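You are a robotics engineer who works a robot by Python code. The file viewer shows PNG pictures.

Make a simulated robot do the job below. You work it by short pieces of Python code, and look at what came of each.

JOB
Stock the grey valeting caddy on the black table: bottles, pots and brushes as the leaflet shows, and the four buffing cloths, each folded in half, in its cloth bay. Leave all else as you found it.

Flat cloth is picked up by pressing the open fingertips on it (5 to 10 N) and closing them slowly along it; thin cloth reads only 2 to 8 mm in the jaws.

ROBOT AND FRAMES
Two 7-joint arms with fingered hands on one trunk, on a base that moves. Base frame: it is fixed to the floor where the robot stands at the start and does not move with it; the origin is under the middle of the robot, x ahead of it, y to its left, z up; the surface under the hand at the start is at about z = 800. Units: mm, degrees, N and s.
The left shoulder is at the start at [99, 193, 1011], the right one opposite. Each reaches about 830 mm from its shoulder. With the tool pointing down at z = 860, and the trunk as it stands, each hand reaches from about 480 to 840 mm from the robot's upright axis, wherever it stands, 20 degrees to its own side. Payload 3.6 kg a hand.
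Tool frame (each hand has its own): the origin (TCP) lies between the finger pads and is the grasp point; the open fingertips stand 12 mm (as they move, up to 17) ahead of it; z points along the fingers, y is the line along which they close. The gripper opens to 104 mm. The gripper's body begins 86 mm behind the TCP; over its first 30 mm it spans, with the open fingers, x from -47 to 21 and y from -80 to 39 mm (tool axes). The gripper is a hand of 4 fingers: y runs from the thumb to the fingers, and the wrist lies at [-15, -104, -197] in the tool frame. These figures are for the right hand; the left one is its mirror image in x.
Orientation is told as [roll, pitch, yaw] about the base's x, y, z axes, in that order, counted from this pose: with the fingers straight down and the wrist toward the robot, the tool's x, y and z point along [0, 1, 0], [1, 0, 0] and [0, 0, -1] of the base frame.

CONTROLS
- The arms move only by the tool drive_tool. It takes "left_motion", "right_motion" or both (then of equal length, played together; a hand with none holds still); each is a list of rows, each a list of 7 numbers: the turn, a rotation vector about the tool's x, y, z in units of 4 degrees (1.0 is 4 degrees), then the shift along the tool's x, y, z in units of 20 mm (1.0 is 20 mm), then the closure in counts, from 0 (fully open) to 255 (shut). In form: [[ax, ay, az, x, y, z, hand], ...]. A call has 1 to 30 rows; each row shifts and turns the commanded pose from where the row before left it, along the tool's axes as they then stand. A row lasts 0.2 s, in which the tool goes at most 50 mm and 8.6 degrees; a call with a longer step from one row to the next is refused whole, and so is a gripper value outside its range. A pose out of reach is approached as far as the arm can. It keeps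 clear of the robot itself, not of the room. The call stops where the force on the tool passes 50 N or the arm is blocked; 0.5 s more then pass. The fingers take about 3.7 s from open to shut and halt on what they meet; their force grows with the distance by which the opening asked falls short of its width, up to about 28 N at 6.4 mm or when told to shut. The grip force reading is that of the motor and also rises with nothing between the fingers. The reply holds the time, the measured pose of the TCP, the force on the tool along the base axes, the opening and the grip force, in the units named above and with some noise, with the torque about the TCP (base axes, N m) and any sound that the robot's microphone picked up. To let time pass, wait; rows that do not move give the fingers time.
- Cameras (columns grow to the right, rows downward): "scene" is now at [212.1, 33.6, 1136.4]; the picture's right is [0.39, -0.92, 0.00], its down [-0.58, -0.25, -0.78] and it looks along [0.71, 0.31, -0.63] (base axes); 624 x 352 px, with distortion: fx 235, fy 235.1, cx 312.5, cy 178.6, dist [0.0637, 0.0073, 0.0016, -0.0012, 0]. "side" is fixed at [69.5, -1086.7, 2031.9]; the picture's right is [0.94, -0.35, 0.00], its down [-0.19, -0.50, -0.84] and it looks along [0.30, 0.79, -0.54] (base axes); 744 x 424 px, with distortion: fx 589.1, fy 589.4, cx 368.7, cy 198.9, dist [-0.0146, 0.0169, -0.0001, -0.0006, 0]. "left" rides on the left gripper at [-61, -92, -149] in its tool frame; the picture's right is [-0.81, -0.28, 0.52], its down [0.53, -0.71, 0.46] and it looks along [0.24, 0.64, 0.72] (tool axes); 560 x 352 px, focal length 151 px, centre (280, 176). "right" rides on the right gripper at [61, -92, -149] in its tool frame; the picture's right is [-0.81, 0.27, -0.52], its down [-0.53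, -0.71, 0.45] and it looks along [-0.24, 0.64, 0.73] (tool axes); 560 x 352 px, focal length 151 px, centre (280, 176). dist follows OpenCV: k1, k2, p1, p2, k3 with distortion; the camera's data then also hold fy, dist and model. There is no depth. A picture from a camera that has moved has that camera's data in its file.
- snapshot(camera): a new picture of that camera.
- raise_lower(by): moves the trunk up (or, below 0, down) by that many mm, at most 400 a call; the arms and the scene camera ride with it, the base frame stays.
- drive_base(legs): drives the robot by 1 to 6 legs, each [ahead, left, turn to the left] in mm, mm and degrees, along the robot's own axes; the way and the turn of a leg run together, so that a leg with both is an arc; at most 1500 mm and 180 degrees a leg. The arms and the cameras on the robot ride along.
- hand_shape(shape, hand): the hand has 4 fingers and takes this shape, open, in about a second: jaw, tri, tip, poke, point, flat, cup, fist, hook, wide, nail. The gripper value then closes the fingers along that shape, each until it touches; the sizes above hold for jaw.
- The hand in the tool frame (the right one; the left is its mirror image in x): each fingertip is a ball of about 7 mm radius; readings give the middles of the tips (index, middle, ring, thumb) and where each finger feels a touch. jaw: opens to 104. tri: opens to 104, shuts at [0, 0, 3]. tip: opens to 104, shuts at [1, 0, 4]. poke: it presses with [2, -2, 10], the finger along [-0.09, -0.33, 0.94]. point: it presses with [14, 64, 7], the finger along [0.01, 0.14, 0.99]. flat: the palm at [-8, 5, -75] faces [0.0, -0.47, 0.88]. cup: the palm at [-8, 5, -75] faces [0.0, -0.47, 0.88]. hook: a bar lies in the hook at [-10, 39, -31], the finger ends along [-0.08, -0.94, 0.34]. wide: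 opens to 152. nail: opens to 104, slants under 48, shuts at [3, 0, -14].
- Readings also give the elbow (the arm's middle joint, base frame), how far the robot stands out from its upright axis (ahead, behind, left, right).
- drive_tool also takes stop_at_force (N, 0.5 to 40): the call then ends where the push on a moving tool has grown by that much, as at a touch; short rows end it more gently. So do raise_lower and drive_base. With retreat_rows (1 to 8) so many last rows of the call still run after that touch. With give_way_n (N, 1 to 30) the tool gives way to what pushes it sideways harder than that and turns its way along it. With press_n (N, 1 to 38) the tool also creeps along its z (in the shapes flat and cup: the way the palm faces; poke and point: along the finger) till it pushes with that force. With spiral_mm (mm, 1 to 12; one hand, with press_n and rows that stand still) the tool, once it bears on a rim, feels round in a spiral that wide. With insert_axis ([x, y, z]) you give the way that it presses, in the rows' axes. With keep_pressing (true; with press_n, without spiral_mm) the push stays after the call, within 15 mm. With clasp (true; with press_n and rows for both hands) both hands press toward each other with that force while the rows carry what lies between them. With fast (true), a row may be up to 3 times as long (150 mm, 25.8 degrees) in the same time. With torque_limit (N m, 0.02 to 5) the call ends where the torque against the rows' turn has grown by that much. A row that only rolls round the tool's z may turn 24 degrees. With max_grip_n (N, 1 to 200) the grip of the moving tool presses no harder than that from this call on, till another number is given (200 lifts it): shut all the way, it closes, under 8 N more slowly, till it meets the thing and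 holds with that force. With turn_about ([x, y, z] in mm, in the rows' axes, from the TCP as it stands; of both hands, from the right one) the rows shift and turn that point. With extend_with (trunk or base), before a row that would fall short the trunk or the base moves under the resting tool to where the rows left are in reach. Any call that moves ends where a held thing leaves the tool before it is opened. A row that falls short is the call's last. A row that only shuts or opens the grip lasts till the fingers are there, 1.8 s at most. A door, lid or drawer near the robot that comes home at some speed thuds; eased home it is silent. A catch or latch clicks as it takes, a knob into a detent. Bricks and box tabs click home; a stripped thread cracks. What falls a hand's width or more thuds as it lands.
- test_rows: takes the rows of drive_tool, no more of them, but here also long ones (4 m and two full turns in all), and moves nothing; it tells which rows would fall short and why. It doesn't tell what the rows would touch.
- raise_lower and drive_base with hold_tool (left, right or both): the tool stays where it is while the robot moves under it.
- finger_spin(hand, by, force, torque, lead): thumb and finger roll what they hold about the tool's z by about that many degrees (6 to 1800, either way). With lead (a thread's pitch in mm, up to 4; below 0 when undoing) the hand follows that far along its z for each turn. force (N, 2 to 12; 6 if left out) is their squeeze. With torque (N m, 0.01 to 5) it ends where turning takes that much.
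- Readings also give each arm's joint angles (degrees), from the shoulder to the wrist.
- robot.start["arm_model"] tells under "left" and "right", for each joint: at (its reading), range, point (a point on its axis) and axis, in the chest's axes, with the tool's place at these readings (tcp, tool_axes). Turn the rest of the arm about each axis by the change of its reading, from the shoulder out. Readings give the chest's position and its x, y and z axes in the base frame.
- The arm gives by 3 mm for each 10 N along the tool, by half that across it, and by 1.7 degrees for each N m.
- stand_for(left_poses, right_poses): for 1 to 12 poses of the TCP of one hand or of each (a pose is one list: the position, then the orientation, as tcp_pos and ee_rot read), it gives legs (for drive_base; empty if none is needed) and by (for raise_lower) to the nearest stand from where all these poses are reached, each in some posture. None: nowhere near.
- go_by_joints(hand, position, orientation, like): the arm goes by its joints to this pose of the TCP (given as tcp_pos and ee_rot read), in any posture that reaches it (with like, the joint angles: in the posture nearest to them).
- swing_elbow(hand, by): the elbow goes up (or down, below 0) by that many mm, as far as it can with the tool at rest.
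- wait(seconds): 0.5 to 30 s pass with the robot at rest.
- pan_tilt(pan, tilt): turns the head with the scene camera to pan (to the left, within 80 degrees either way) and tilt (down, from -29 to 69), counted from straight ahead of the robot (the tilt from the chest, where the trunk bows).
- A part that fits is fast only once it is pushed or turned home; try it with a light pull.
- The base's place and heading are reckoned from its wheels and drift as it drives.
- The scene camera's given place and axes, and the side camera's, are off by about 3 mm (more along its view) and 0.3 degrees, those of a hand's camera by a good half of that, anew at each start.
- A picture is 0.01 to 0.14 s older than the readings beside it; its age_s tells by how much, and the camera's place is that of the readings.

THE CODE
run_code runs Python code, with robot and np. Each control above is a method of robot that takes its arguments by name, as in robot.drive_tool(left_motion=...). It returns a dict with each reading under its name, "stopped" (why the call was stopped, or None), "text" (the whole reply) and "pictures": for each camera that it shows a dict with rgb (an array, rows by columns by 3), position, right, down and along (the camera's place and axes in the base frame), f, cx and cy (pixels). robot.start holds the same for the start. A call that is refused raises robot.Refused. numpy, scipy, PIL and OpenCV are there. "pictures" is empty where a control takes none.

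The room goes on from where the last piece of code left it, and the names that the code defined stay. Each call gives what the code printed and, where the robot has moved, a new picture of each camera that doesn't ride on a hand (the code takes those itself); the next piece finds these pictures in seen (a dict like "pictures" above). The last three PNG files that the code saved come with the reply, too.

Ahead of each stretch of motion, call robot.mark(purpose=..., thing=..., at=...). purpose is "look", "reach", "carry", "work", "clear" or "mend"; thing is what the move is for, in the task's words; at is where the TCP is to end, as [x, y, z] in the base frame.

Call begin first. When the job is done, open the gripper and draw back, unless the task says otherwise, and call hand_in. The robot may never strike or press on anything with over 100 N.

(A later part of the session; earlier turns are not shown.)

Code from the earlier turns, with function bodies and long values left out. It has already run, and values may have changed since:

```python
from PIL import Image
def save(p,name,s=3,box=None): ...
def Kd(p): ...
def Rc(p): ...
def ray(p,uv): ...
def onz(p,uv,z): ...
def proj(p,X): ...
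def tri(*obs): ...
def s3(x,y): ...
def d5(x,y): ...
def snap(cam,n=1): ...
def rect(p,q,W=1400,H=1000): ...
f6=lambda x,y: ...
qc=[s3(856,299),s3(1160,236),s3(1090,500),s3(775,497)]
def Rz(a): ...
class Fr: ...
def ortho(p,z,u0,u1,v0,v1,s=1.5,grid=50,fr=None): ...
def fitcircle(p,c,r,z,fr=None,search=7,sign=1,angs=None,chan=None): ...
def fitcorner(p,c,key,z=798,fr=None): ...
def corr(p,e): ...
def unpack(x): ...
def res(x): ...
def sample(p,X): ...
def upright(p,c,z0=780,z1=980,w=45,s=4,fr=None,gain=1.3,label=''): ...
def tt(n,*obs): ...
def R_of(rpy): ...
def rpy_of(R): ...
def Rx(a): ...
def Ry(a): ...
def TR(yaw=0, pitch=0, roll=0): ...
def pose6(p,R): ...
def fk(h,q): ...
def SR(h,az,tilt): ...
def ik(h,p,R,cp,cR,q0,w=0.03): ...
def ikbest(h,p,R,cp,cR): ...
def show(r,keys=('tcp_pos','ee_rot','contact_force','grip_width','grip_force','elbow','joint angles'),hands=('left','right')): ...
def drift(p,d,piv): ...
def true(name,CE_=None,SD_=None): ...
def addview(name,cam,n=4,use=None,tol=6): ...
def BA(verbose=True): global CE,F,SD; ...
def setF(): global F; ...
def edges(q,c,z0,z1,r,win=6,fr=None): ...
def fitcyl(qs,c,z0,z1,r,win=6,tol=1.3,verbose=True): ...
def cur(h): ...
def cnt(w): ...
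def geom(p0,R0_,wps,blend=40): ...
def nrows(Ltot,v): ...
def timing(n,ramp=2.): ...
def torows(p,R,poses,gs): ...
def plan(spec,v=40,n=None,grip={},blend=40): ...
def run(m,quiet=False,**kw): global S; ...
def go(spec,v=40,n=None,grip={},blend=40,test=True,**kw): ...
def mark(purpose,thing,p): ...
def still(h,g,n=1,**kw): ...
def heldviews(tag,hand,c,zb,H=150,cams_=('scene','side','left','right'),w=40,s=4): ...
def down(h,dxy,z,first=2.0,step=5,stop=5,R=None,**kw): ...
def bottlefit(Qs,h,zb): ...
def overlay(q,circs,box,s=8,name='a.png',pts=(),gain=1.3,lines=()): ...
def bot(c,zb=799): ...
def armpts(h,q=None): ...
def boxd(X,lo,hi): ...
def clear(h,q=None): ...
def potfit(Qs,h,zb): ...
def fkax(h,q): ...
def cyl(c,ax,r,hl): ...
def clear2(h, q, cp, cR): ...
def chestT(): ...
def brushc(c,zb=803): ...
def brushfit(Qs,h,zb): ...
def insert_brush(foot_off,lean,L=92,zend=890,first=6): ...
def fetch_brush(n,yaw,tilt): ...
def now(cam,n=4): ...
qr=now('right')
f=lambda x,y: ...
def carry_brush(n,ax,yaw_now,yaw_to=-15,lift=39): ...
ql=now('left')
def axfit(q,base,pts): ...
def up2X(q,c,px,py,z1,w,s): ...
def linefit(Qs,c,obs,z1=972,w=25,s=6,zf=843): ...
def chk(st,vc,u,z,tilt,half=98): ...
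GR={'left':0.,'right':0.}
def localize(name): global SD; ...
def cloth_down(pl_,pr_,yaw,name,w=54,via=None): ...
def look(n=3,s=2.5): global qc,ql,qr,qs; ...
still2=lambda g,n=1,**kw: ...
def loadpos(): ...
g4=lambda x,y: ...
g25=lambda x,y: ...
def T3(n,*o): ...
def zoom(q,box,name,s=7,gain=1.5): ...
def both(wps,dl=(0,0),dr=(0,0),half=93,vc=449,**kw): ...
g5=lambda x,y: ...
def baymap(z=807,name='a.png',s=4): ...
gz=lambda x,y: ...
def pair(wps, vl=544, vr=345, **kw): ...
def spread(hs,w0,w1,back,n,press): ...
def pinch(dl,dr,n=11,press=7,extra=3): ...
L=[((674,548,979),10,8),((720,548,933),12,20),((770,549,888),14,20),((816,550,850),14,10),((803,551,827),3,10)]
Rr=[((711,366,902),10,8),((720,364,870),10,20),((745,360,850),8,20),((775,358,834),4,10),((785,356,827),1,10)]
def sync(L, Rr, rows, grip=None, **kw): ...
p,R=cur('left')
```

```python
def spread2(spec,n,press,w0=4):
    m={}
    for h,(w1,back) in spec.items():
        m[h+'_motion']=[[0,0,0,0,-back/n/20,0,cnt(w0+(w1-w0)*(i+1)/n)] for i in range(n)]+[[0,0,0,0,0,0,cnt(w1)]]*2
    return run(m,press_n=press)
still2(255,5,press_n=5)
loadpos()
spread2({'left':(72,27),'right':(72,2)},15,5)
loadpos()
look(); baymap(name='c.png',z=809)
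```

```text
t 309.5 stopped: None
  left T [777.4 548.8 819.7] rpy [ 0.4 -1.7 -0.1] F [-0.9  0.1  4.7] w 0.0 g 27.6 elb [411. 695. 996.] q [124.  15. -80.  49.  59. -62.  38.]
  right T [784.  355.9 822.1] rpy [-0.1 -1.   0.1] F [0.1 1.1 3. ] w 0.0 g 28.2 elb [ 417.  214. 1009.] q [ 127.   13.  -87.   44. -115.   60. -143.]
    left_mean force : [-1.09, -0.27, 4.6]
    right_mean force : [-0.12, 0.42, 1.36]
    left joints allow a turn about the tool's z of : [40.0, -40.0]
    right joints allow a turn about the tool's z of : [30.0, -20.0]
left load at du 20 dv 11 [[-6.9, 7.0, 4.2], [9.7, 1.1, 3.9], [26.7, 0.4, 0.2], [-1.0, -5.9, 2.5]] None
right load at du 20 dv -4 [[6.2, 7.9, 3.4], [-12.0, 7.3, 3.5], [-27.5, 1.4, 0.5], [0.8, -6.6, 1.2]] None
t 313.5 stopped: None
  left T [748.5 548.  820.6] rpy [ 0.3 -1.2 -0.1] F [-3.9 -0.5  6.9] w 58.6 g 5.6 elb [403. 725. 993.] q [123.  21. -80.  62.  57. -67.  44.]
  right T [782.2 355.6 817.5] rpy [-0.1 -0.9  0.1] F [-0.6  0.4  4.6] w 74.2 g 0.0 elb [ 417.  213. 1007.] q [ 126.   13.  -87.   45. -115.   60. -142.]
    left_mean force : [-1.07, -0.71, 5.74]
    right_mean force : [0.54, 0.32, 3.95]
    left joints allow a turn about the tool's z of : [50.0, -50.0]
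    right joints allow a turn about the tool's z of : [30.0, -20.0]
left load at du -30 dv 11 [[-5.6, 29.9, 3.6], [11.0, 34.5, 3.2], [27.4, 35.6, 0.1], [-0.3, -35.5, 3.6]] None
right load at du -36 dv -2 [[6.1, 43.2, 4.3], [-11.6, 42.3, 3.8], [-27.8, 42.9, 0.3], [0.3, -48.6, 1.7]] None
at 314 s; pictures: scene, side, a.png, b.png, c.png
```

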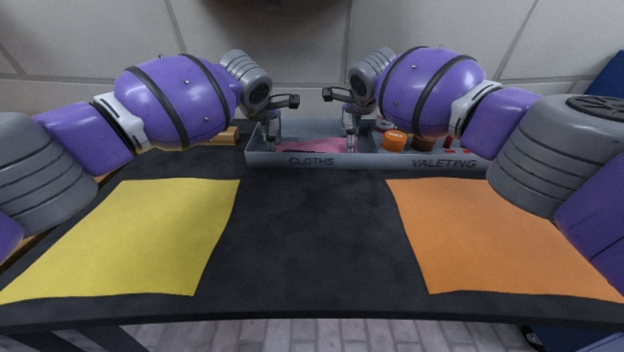

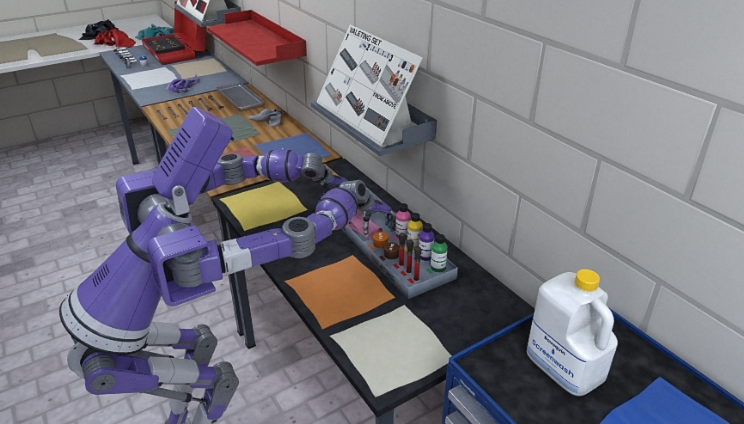

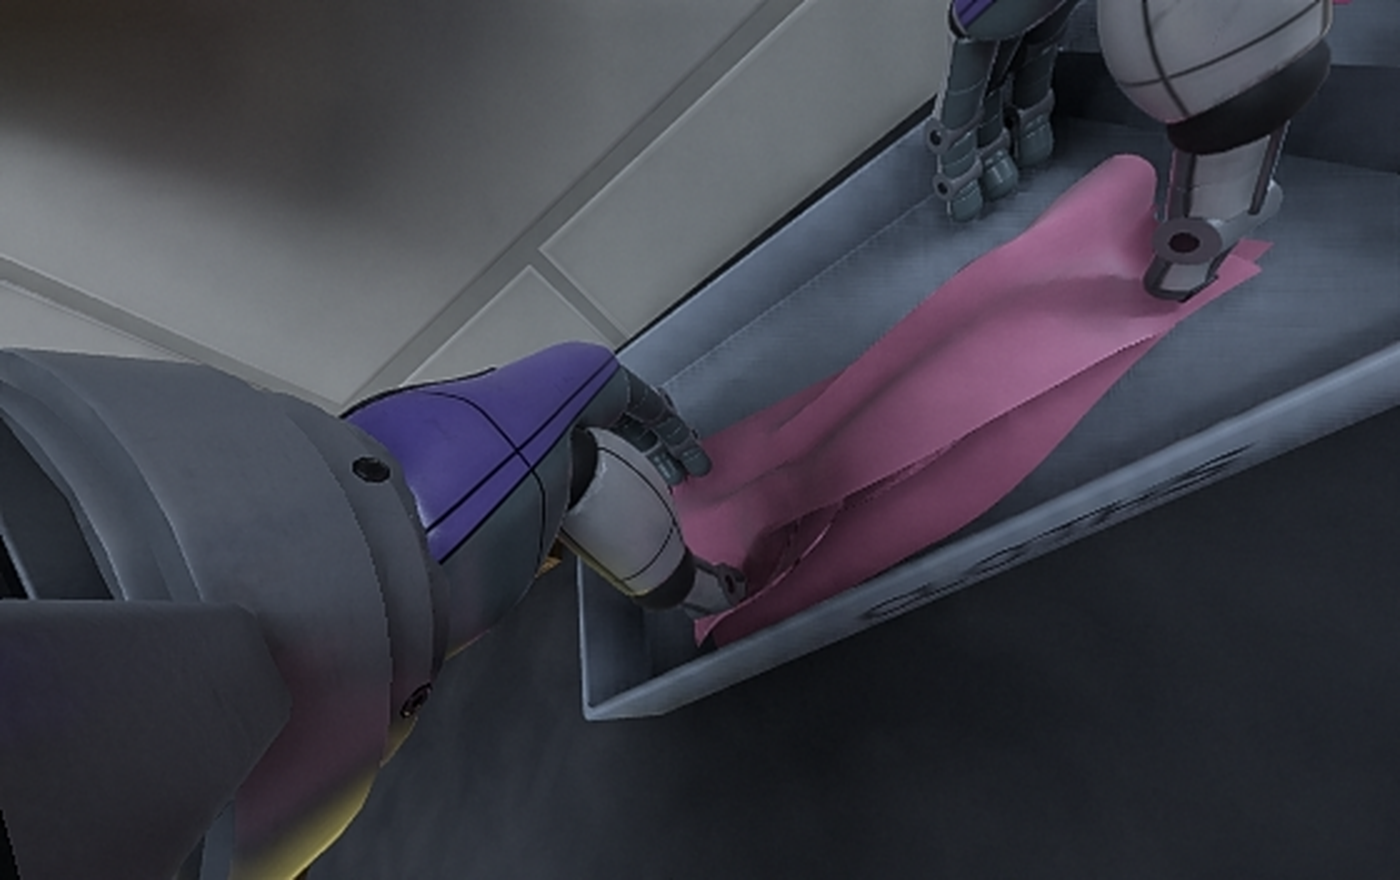

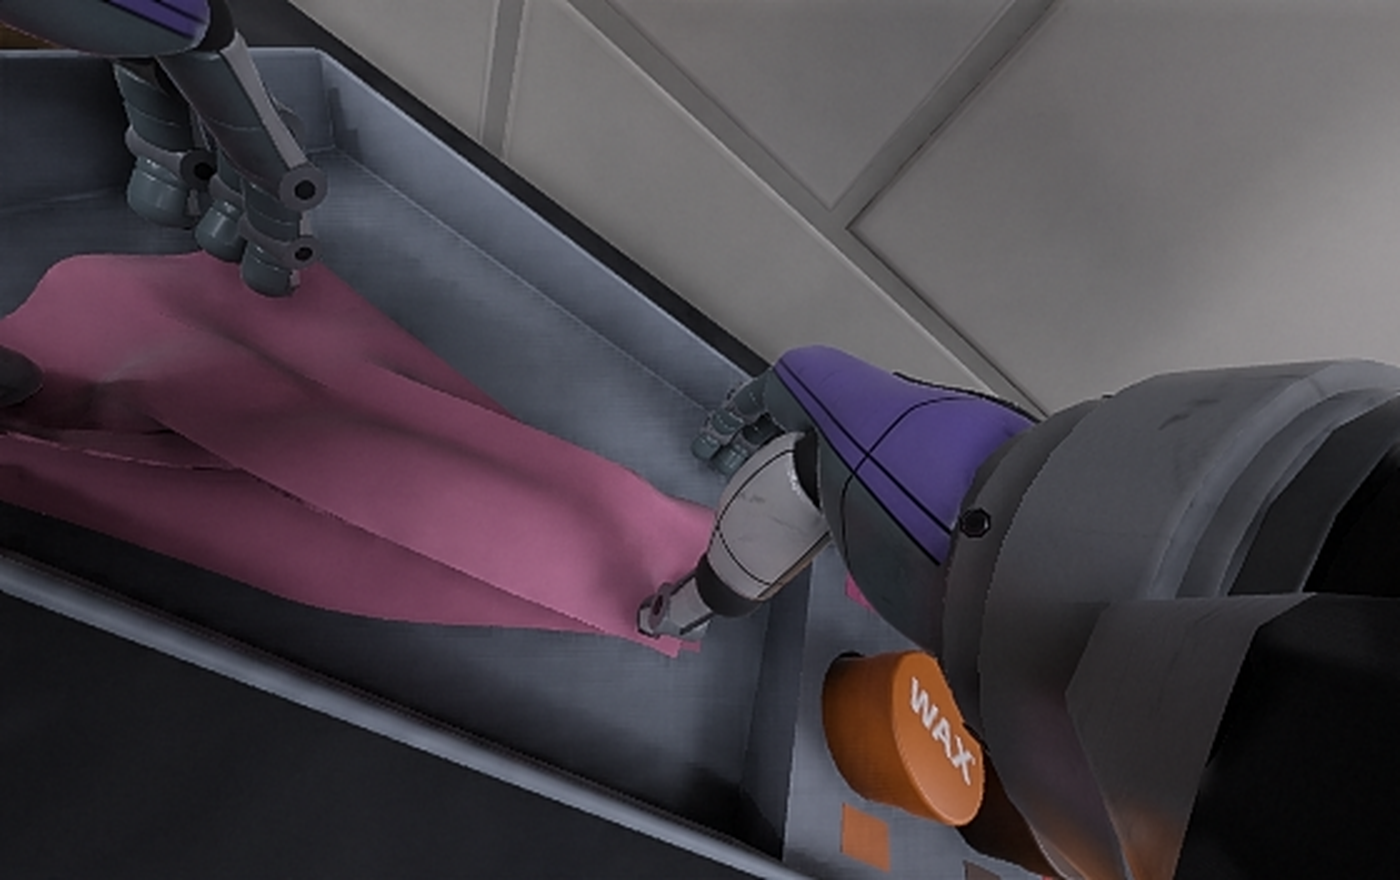

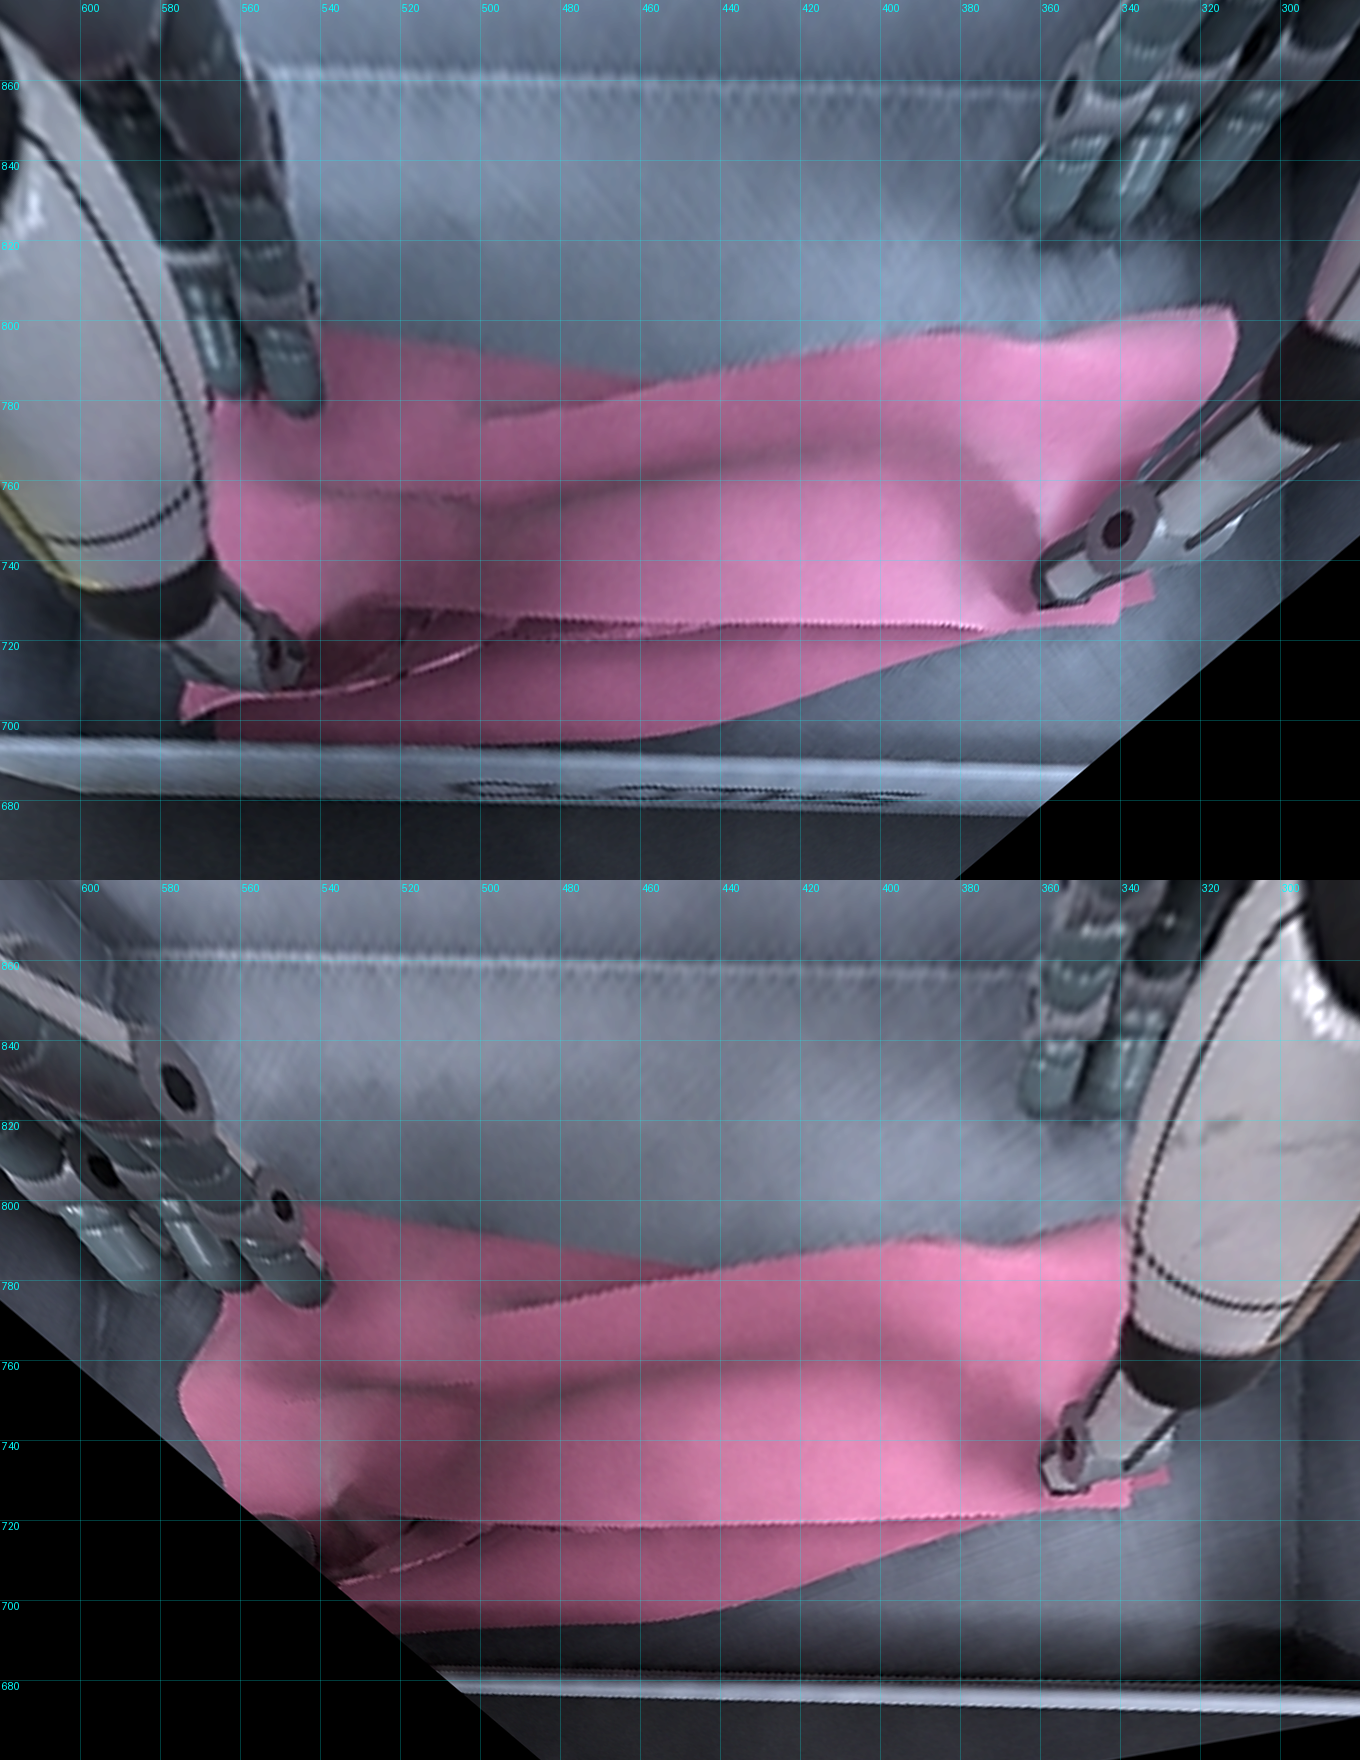

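```python
qs=now('side',6)
zoom(qs,(335,185,405,245),'a.png',14,1.2)
A=Image.fromarray(ql['rgb']).crop((370,30,530,170)).resize((1120,980),Image.BICUBIC)
Image.fromarray(np.clip(np.array(A)*1.6,0,255).astype(np.uint8)).save('b.png')
zoom(qc,(250,100,390,180),'c.png',8,1.3)
T3('roll crest',(ql,g25(1135,155)),(qc,(356,139)))
```

```text
roll crest [777.8 333.3 825.9] [array([-0.9,  3.4]), array([ 0.5, -0.9])]
at 314 s; pictures: a.png, b.png, c.png
```

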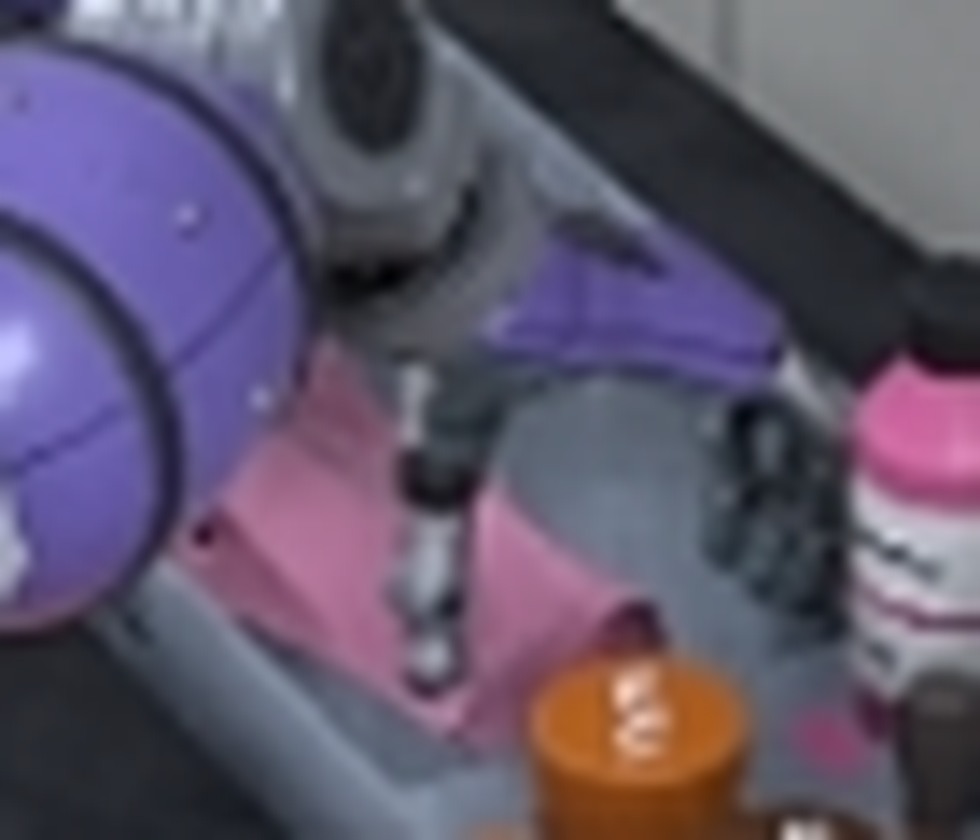

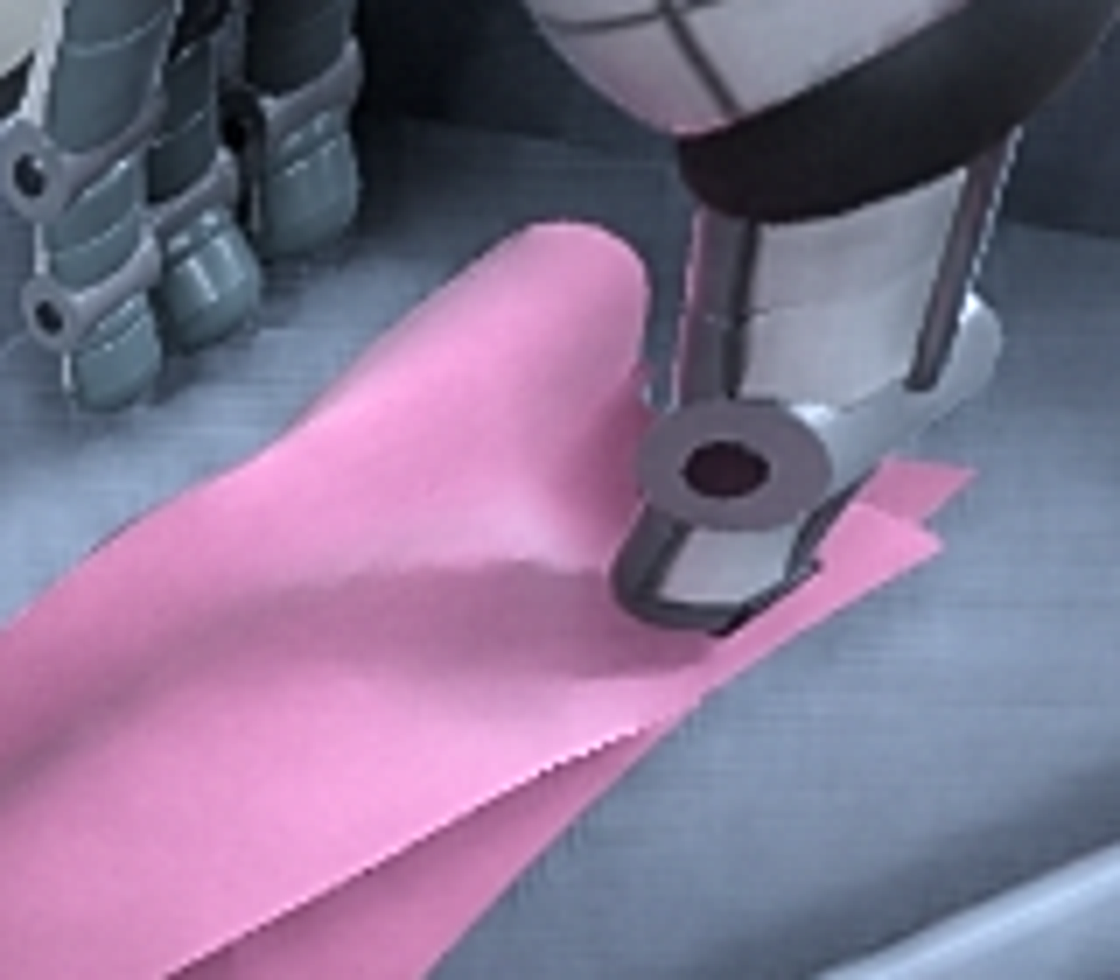

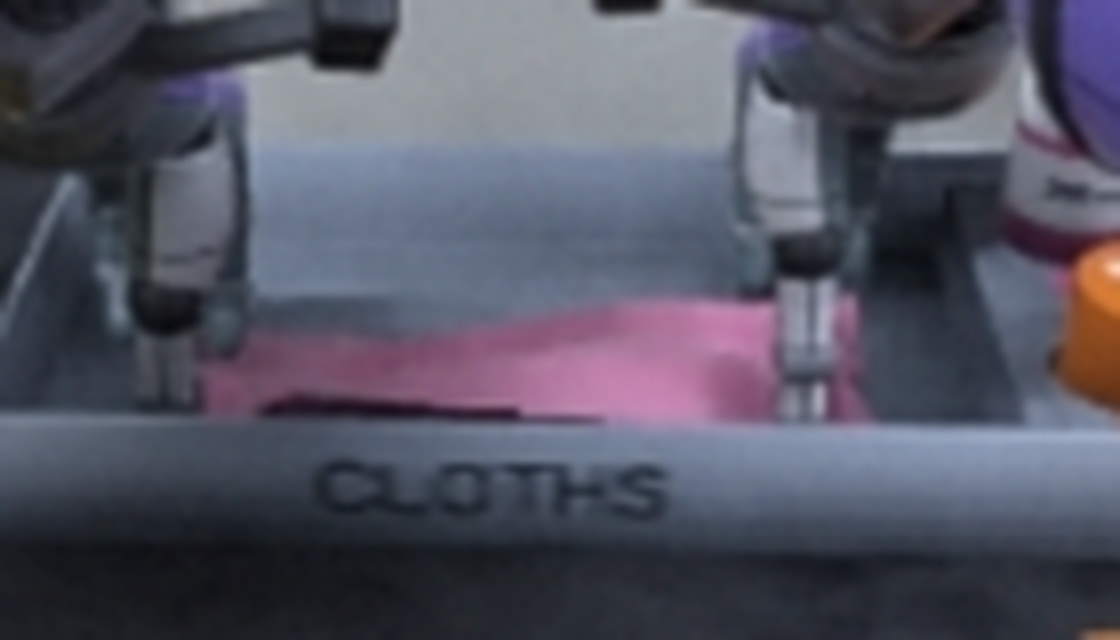

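```python
mark('mend','pink cloth',(750,548,820))
p,R=cur('left')
go({'left':[(p+np.array([2,-1,1.5]),TR(0,1.5))]},n=2,grip={'left':cnt(58)},quiet=True)
still('left',cnt(58),3,press_n=5)
loadpos()
pinch(0,None,n=1,press=5,extra=10)
look()
```

```text
t 315.9 stopped: None
  left T [751.7 547.  820. ] rpy [0.2 0.8 0.5] F [-2.4  0.1  4.9] w 58.0 g 0.0 elb [407. 713. 995.] q [123.  19. -80.  58.  59. -68.  42.]
    left_mean force : [-2.42, -0.57, 4.35]
    right_mean force : [-3.17, -0.54, 5.14]
    left joints allow a turn about the tool's z of : [50.0, -50.0]
left load at du 65 dv 22 [[-6.0, 36.8, 4.2], [11.5, 34.7, 3.9], [27.9, 36.9, -0.6], [-0.7, -36.3, 2.5]] None
right load at du -46 dv 2 [[6.1, 43.2, 4.3], [-11.6, 42.3, 3.8], [-27.8, 42.9, 0.3], [-0.1, -44.3, 2.8]] None
t 321.1 stopped: None
  left T [751.4 547.5 820.3] rpy [0.1 1.  0.5] F [-0.4  0.3  5.3] w 3.2 g 28.3 elb [406. 715. 995.] q [123.  19. -80.  58.  59. -68.  42.]
    left_mean force : [-1.14, 0.08, 4.92]
    right_mean force : [-2.11, -0.9, 5.19]
    left joints allow a turn about the tool's z of : [50.0, -50.0]
at 321 s; pictures: scene, side, a.png, b.png
```

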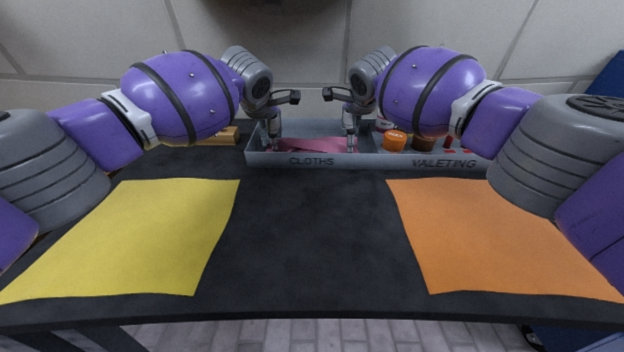

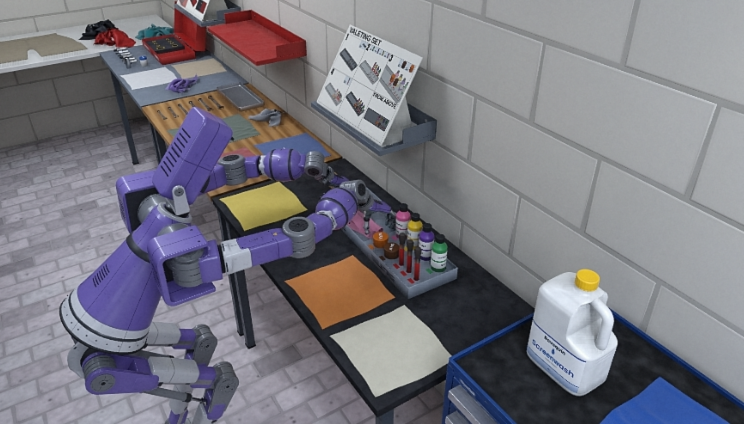

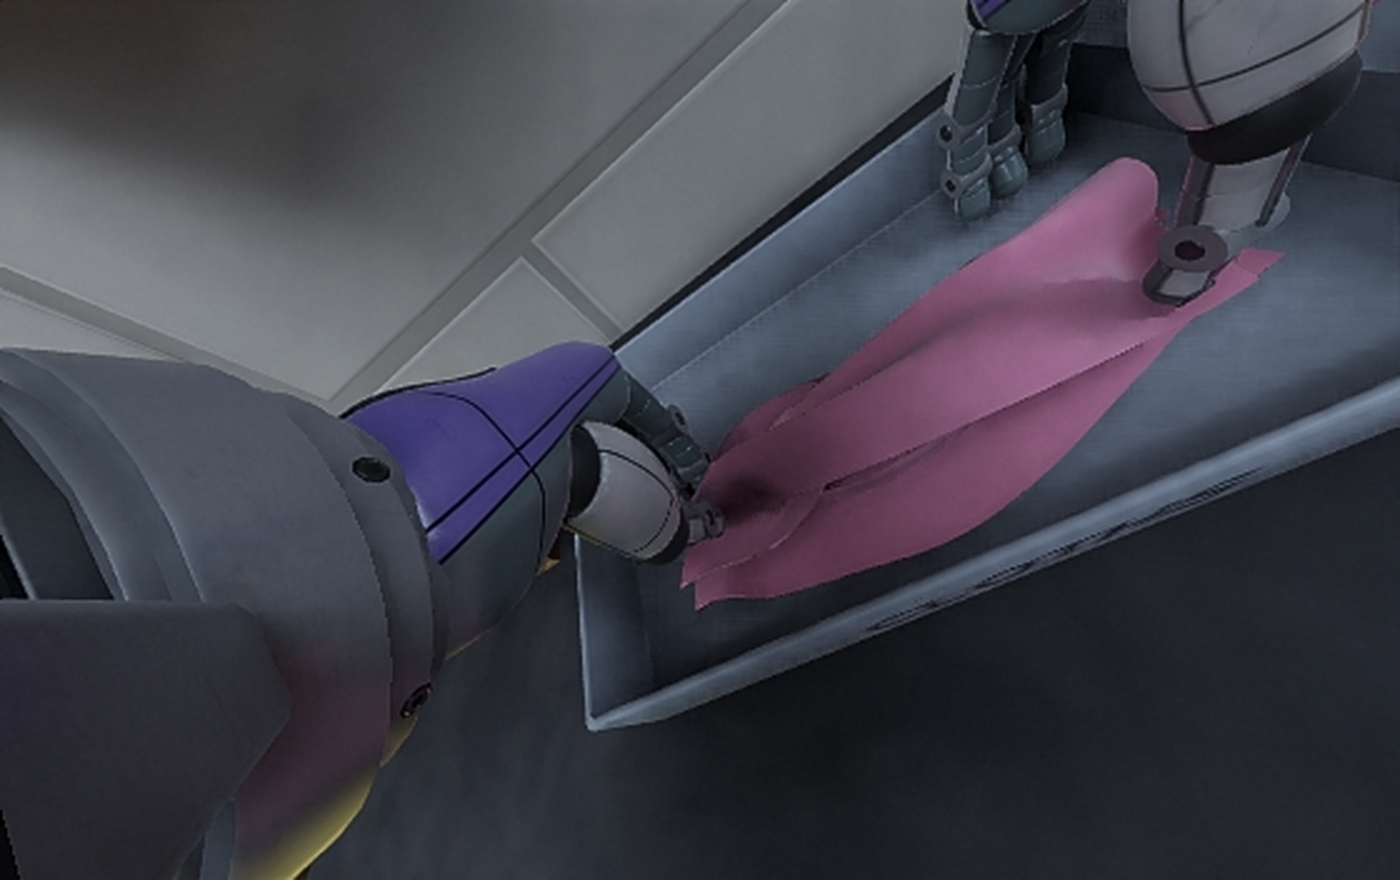

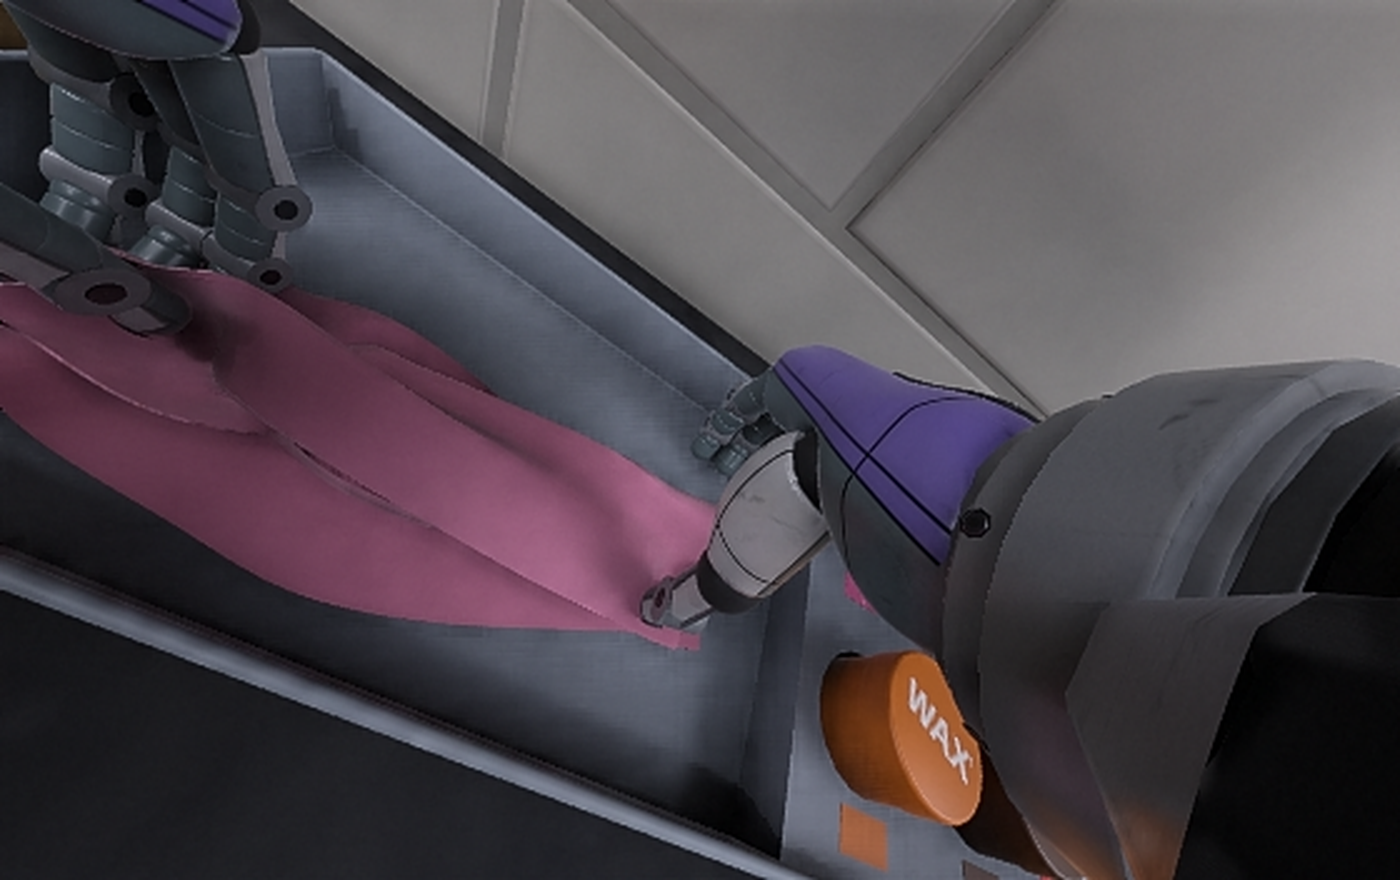

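```python
mark('mend','pink cloth',(752,540,885))
go({'left':[((752,540,885),TR(0,-3))]},v=14)
look()
zoom(qc,(232,60,392,190),'c.png',7,1.3)
```

```text
t 323.4 stopped: None
  left T [752.8 540.2 880.5] rpy [ 0.2 -2.4 -0.4] F [-0.5 -0.4 -0.3] w 2.9 g 28.0 elb [ 407.  717. 1019.] q [128.  19. -77.  61.  58. -71.  42.]
    left joints allow a turn about the tool's z of : [50.0, -50.0]
at 324 s; pictures: scene, side, a.png, b.png, c.png
```

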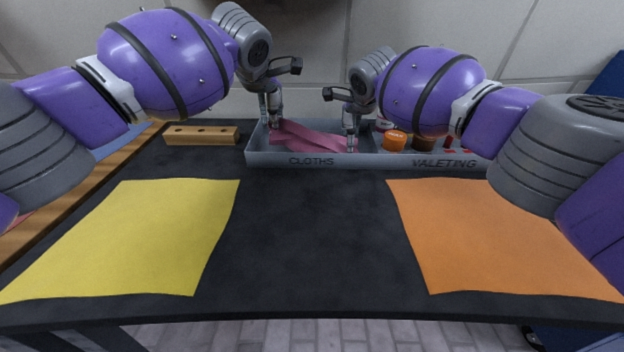

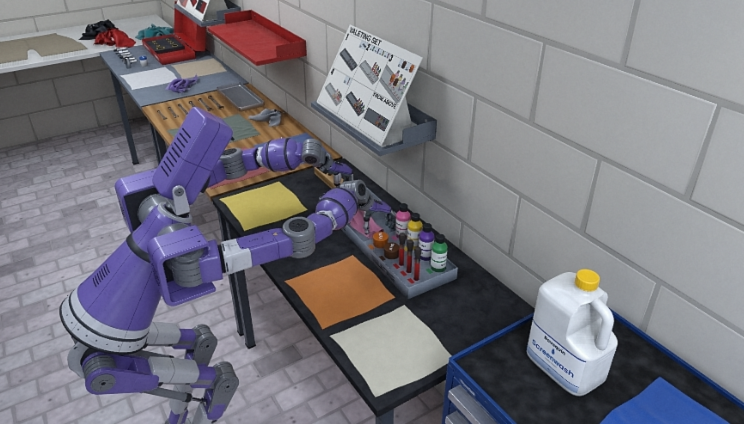

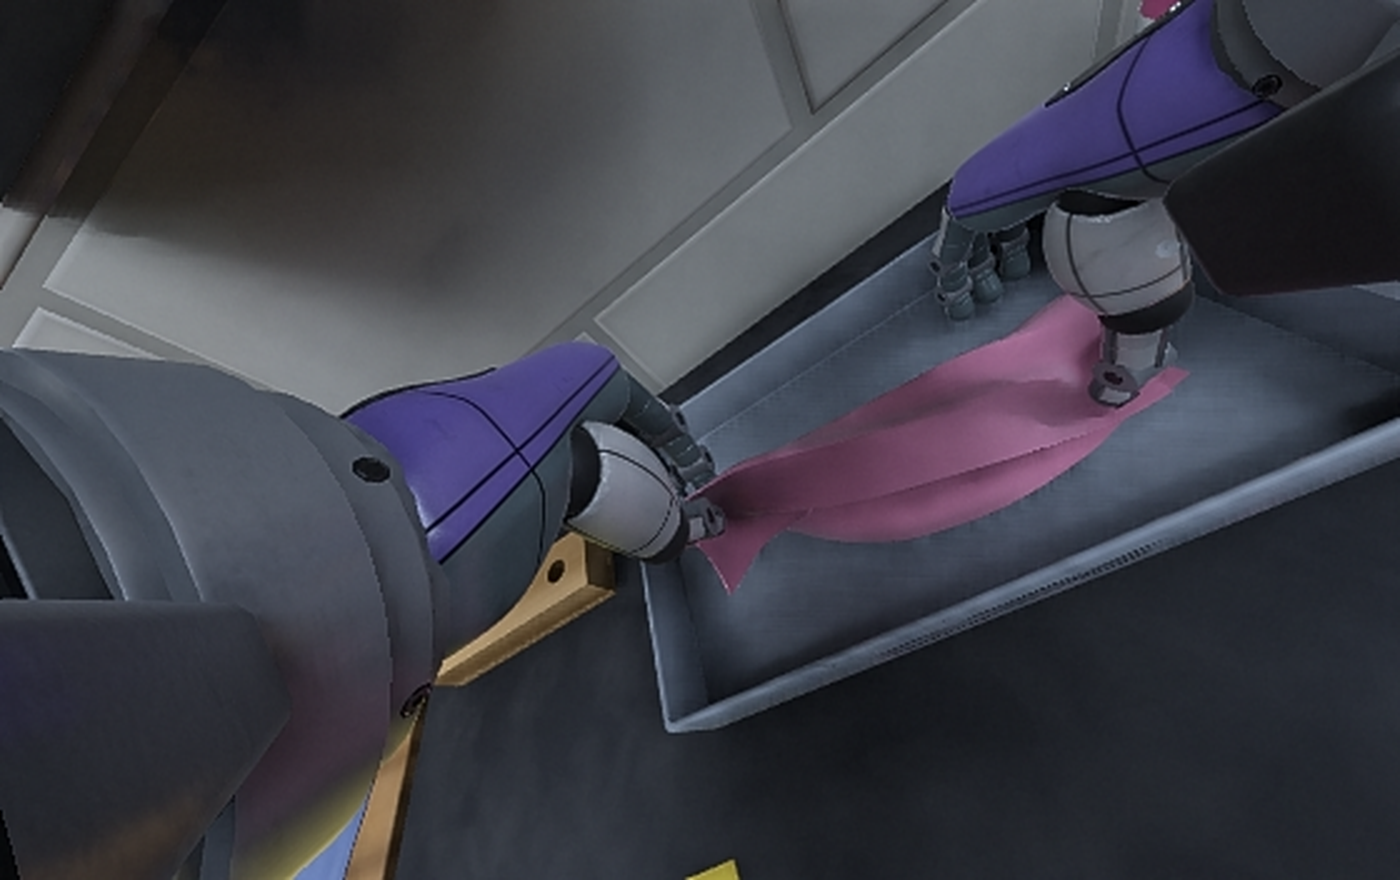

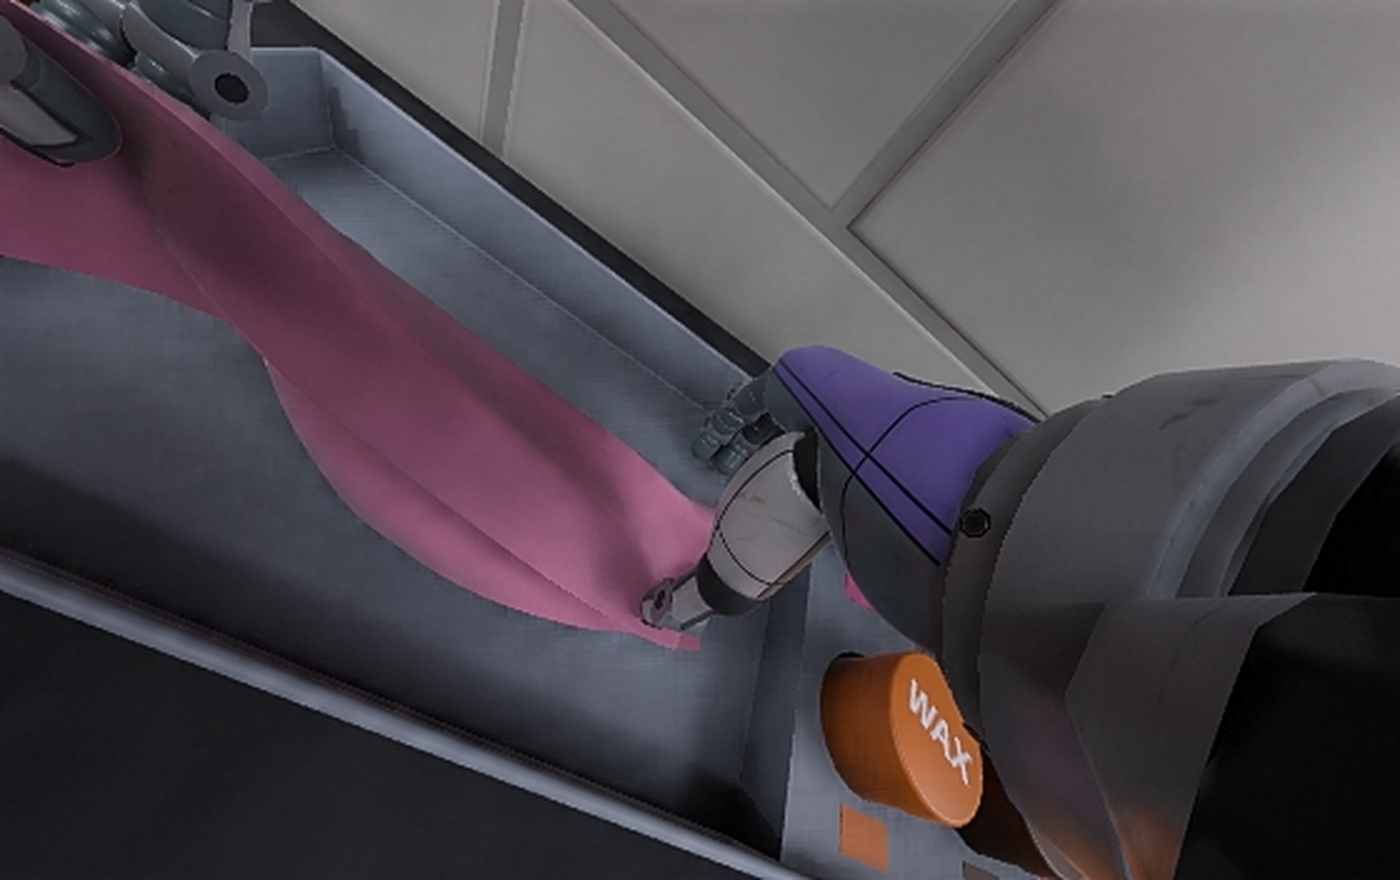

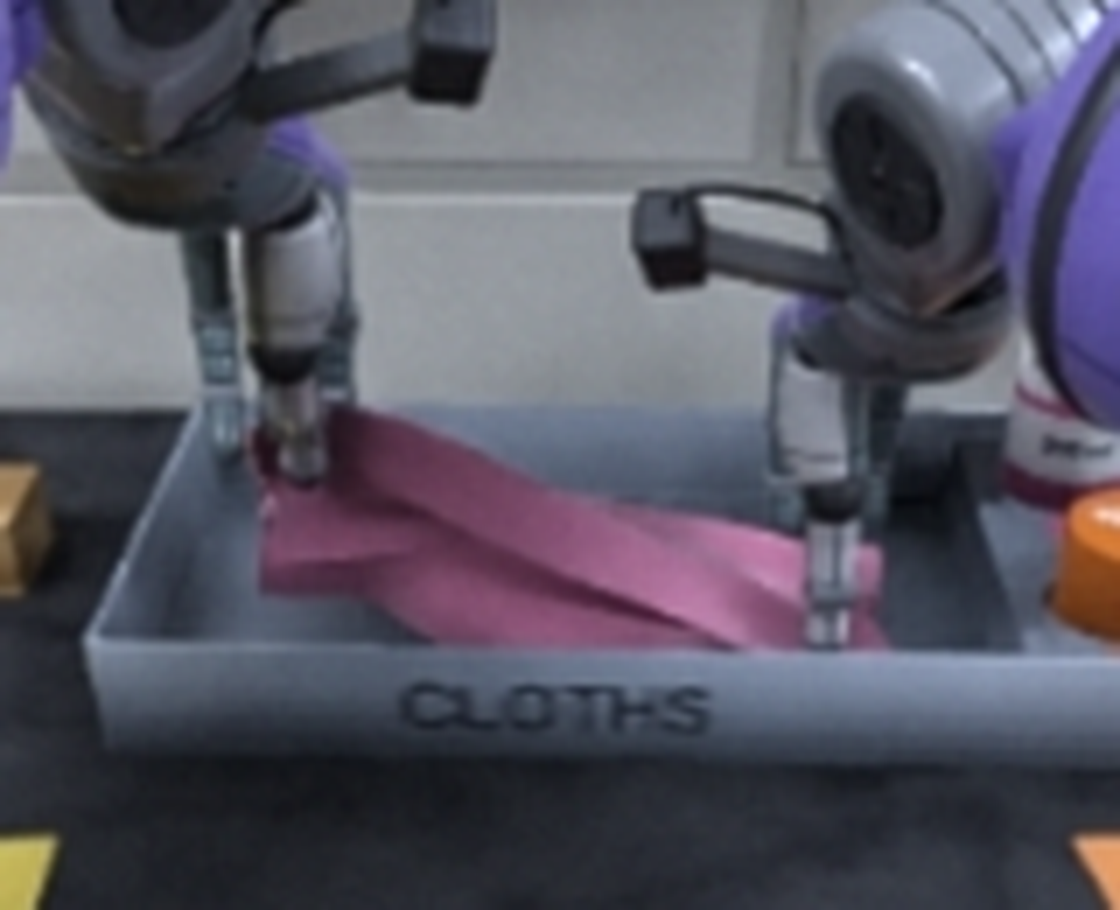

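```python
mark('mend','pink cloth',(777,350,828))
p,R=cur('right')
go({'right':[(p+np.array([0,0,12]),R,5),((778,350,830),TR(0,-0.5))]},n=8,grip={'right':([0,0.3,0.35,1],[GR['right'],GR['right'],cnt(40),cnt(40)])})
look()
A=Image.fromarray(ql['rgb']).crop((360,80,500,200)).resize((1120,960),Image.BICUBIC)
Image.fromarray(np.clip(np.array(A)*1.6,0,255).astype(np.uint8)).save('a.png')
qs=now('side',6)
zoom(qs,(335,185,405,245),'c.png',14,1.2)
```

```text
t 325.3 stopped: None
  right T [778.9 349.8 826.8] rpy [-0.2 -1.   0.1] F [-0.1  0.  -0.1] w 40.3 g 0.0 elb [ 415.  201. 1012.] q [ 127.   15.  -87.   48. -115.   61. -141.]
    right joints allow a turn about the tool's z of : [40.0, -20.0]
at 325 s; pictures: scene, side, b.png, a.png, c.png
```

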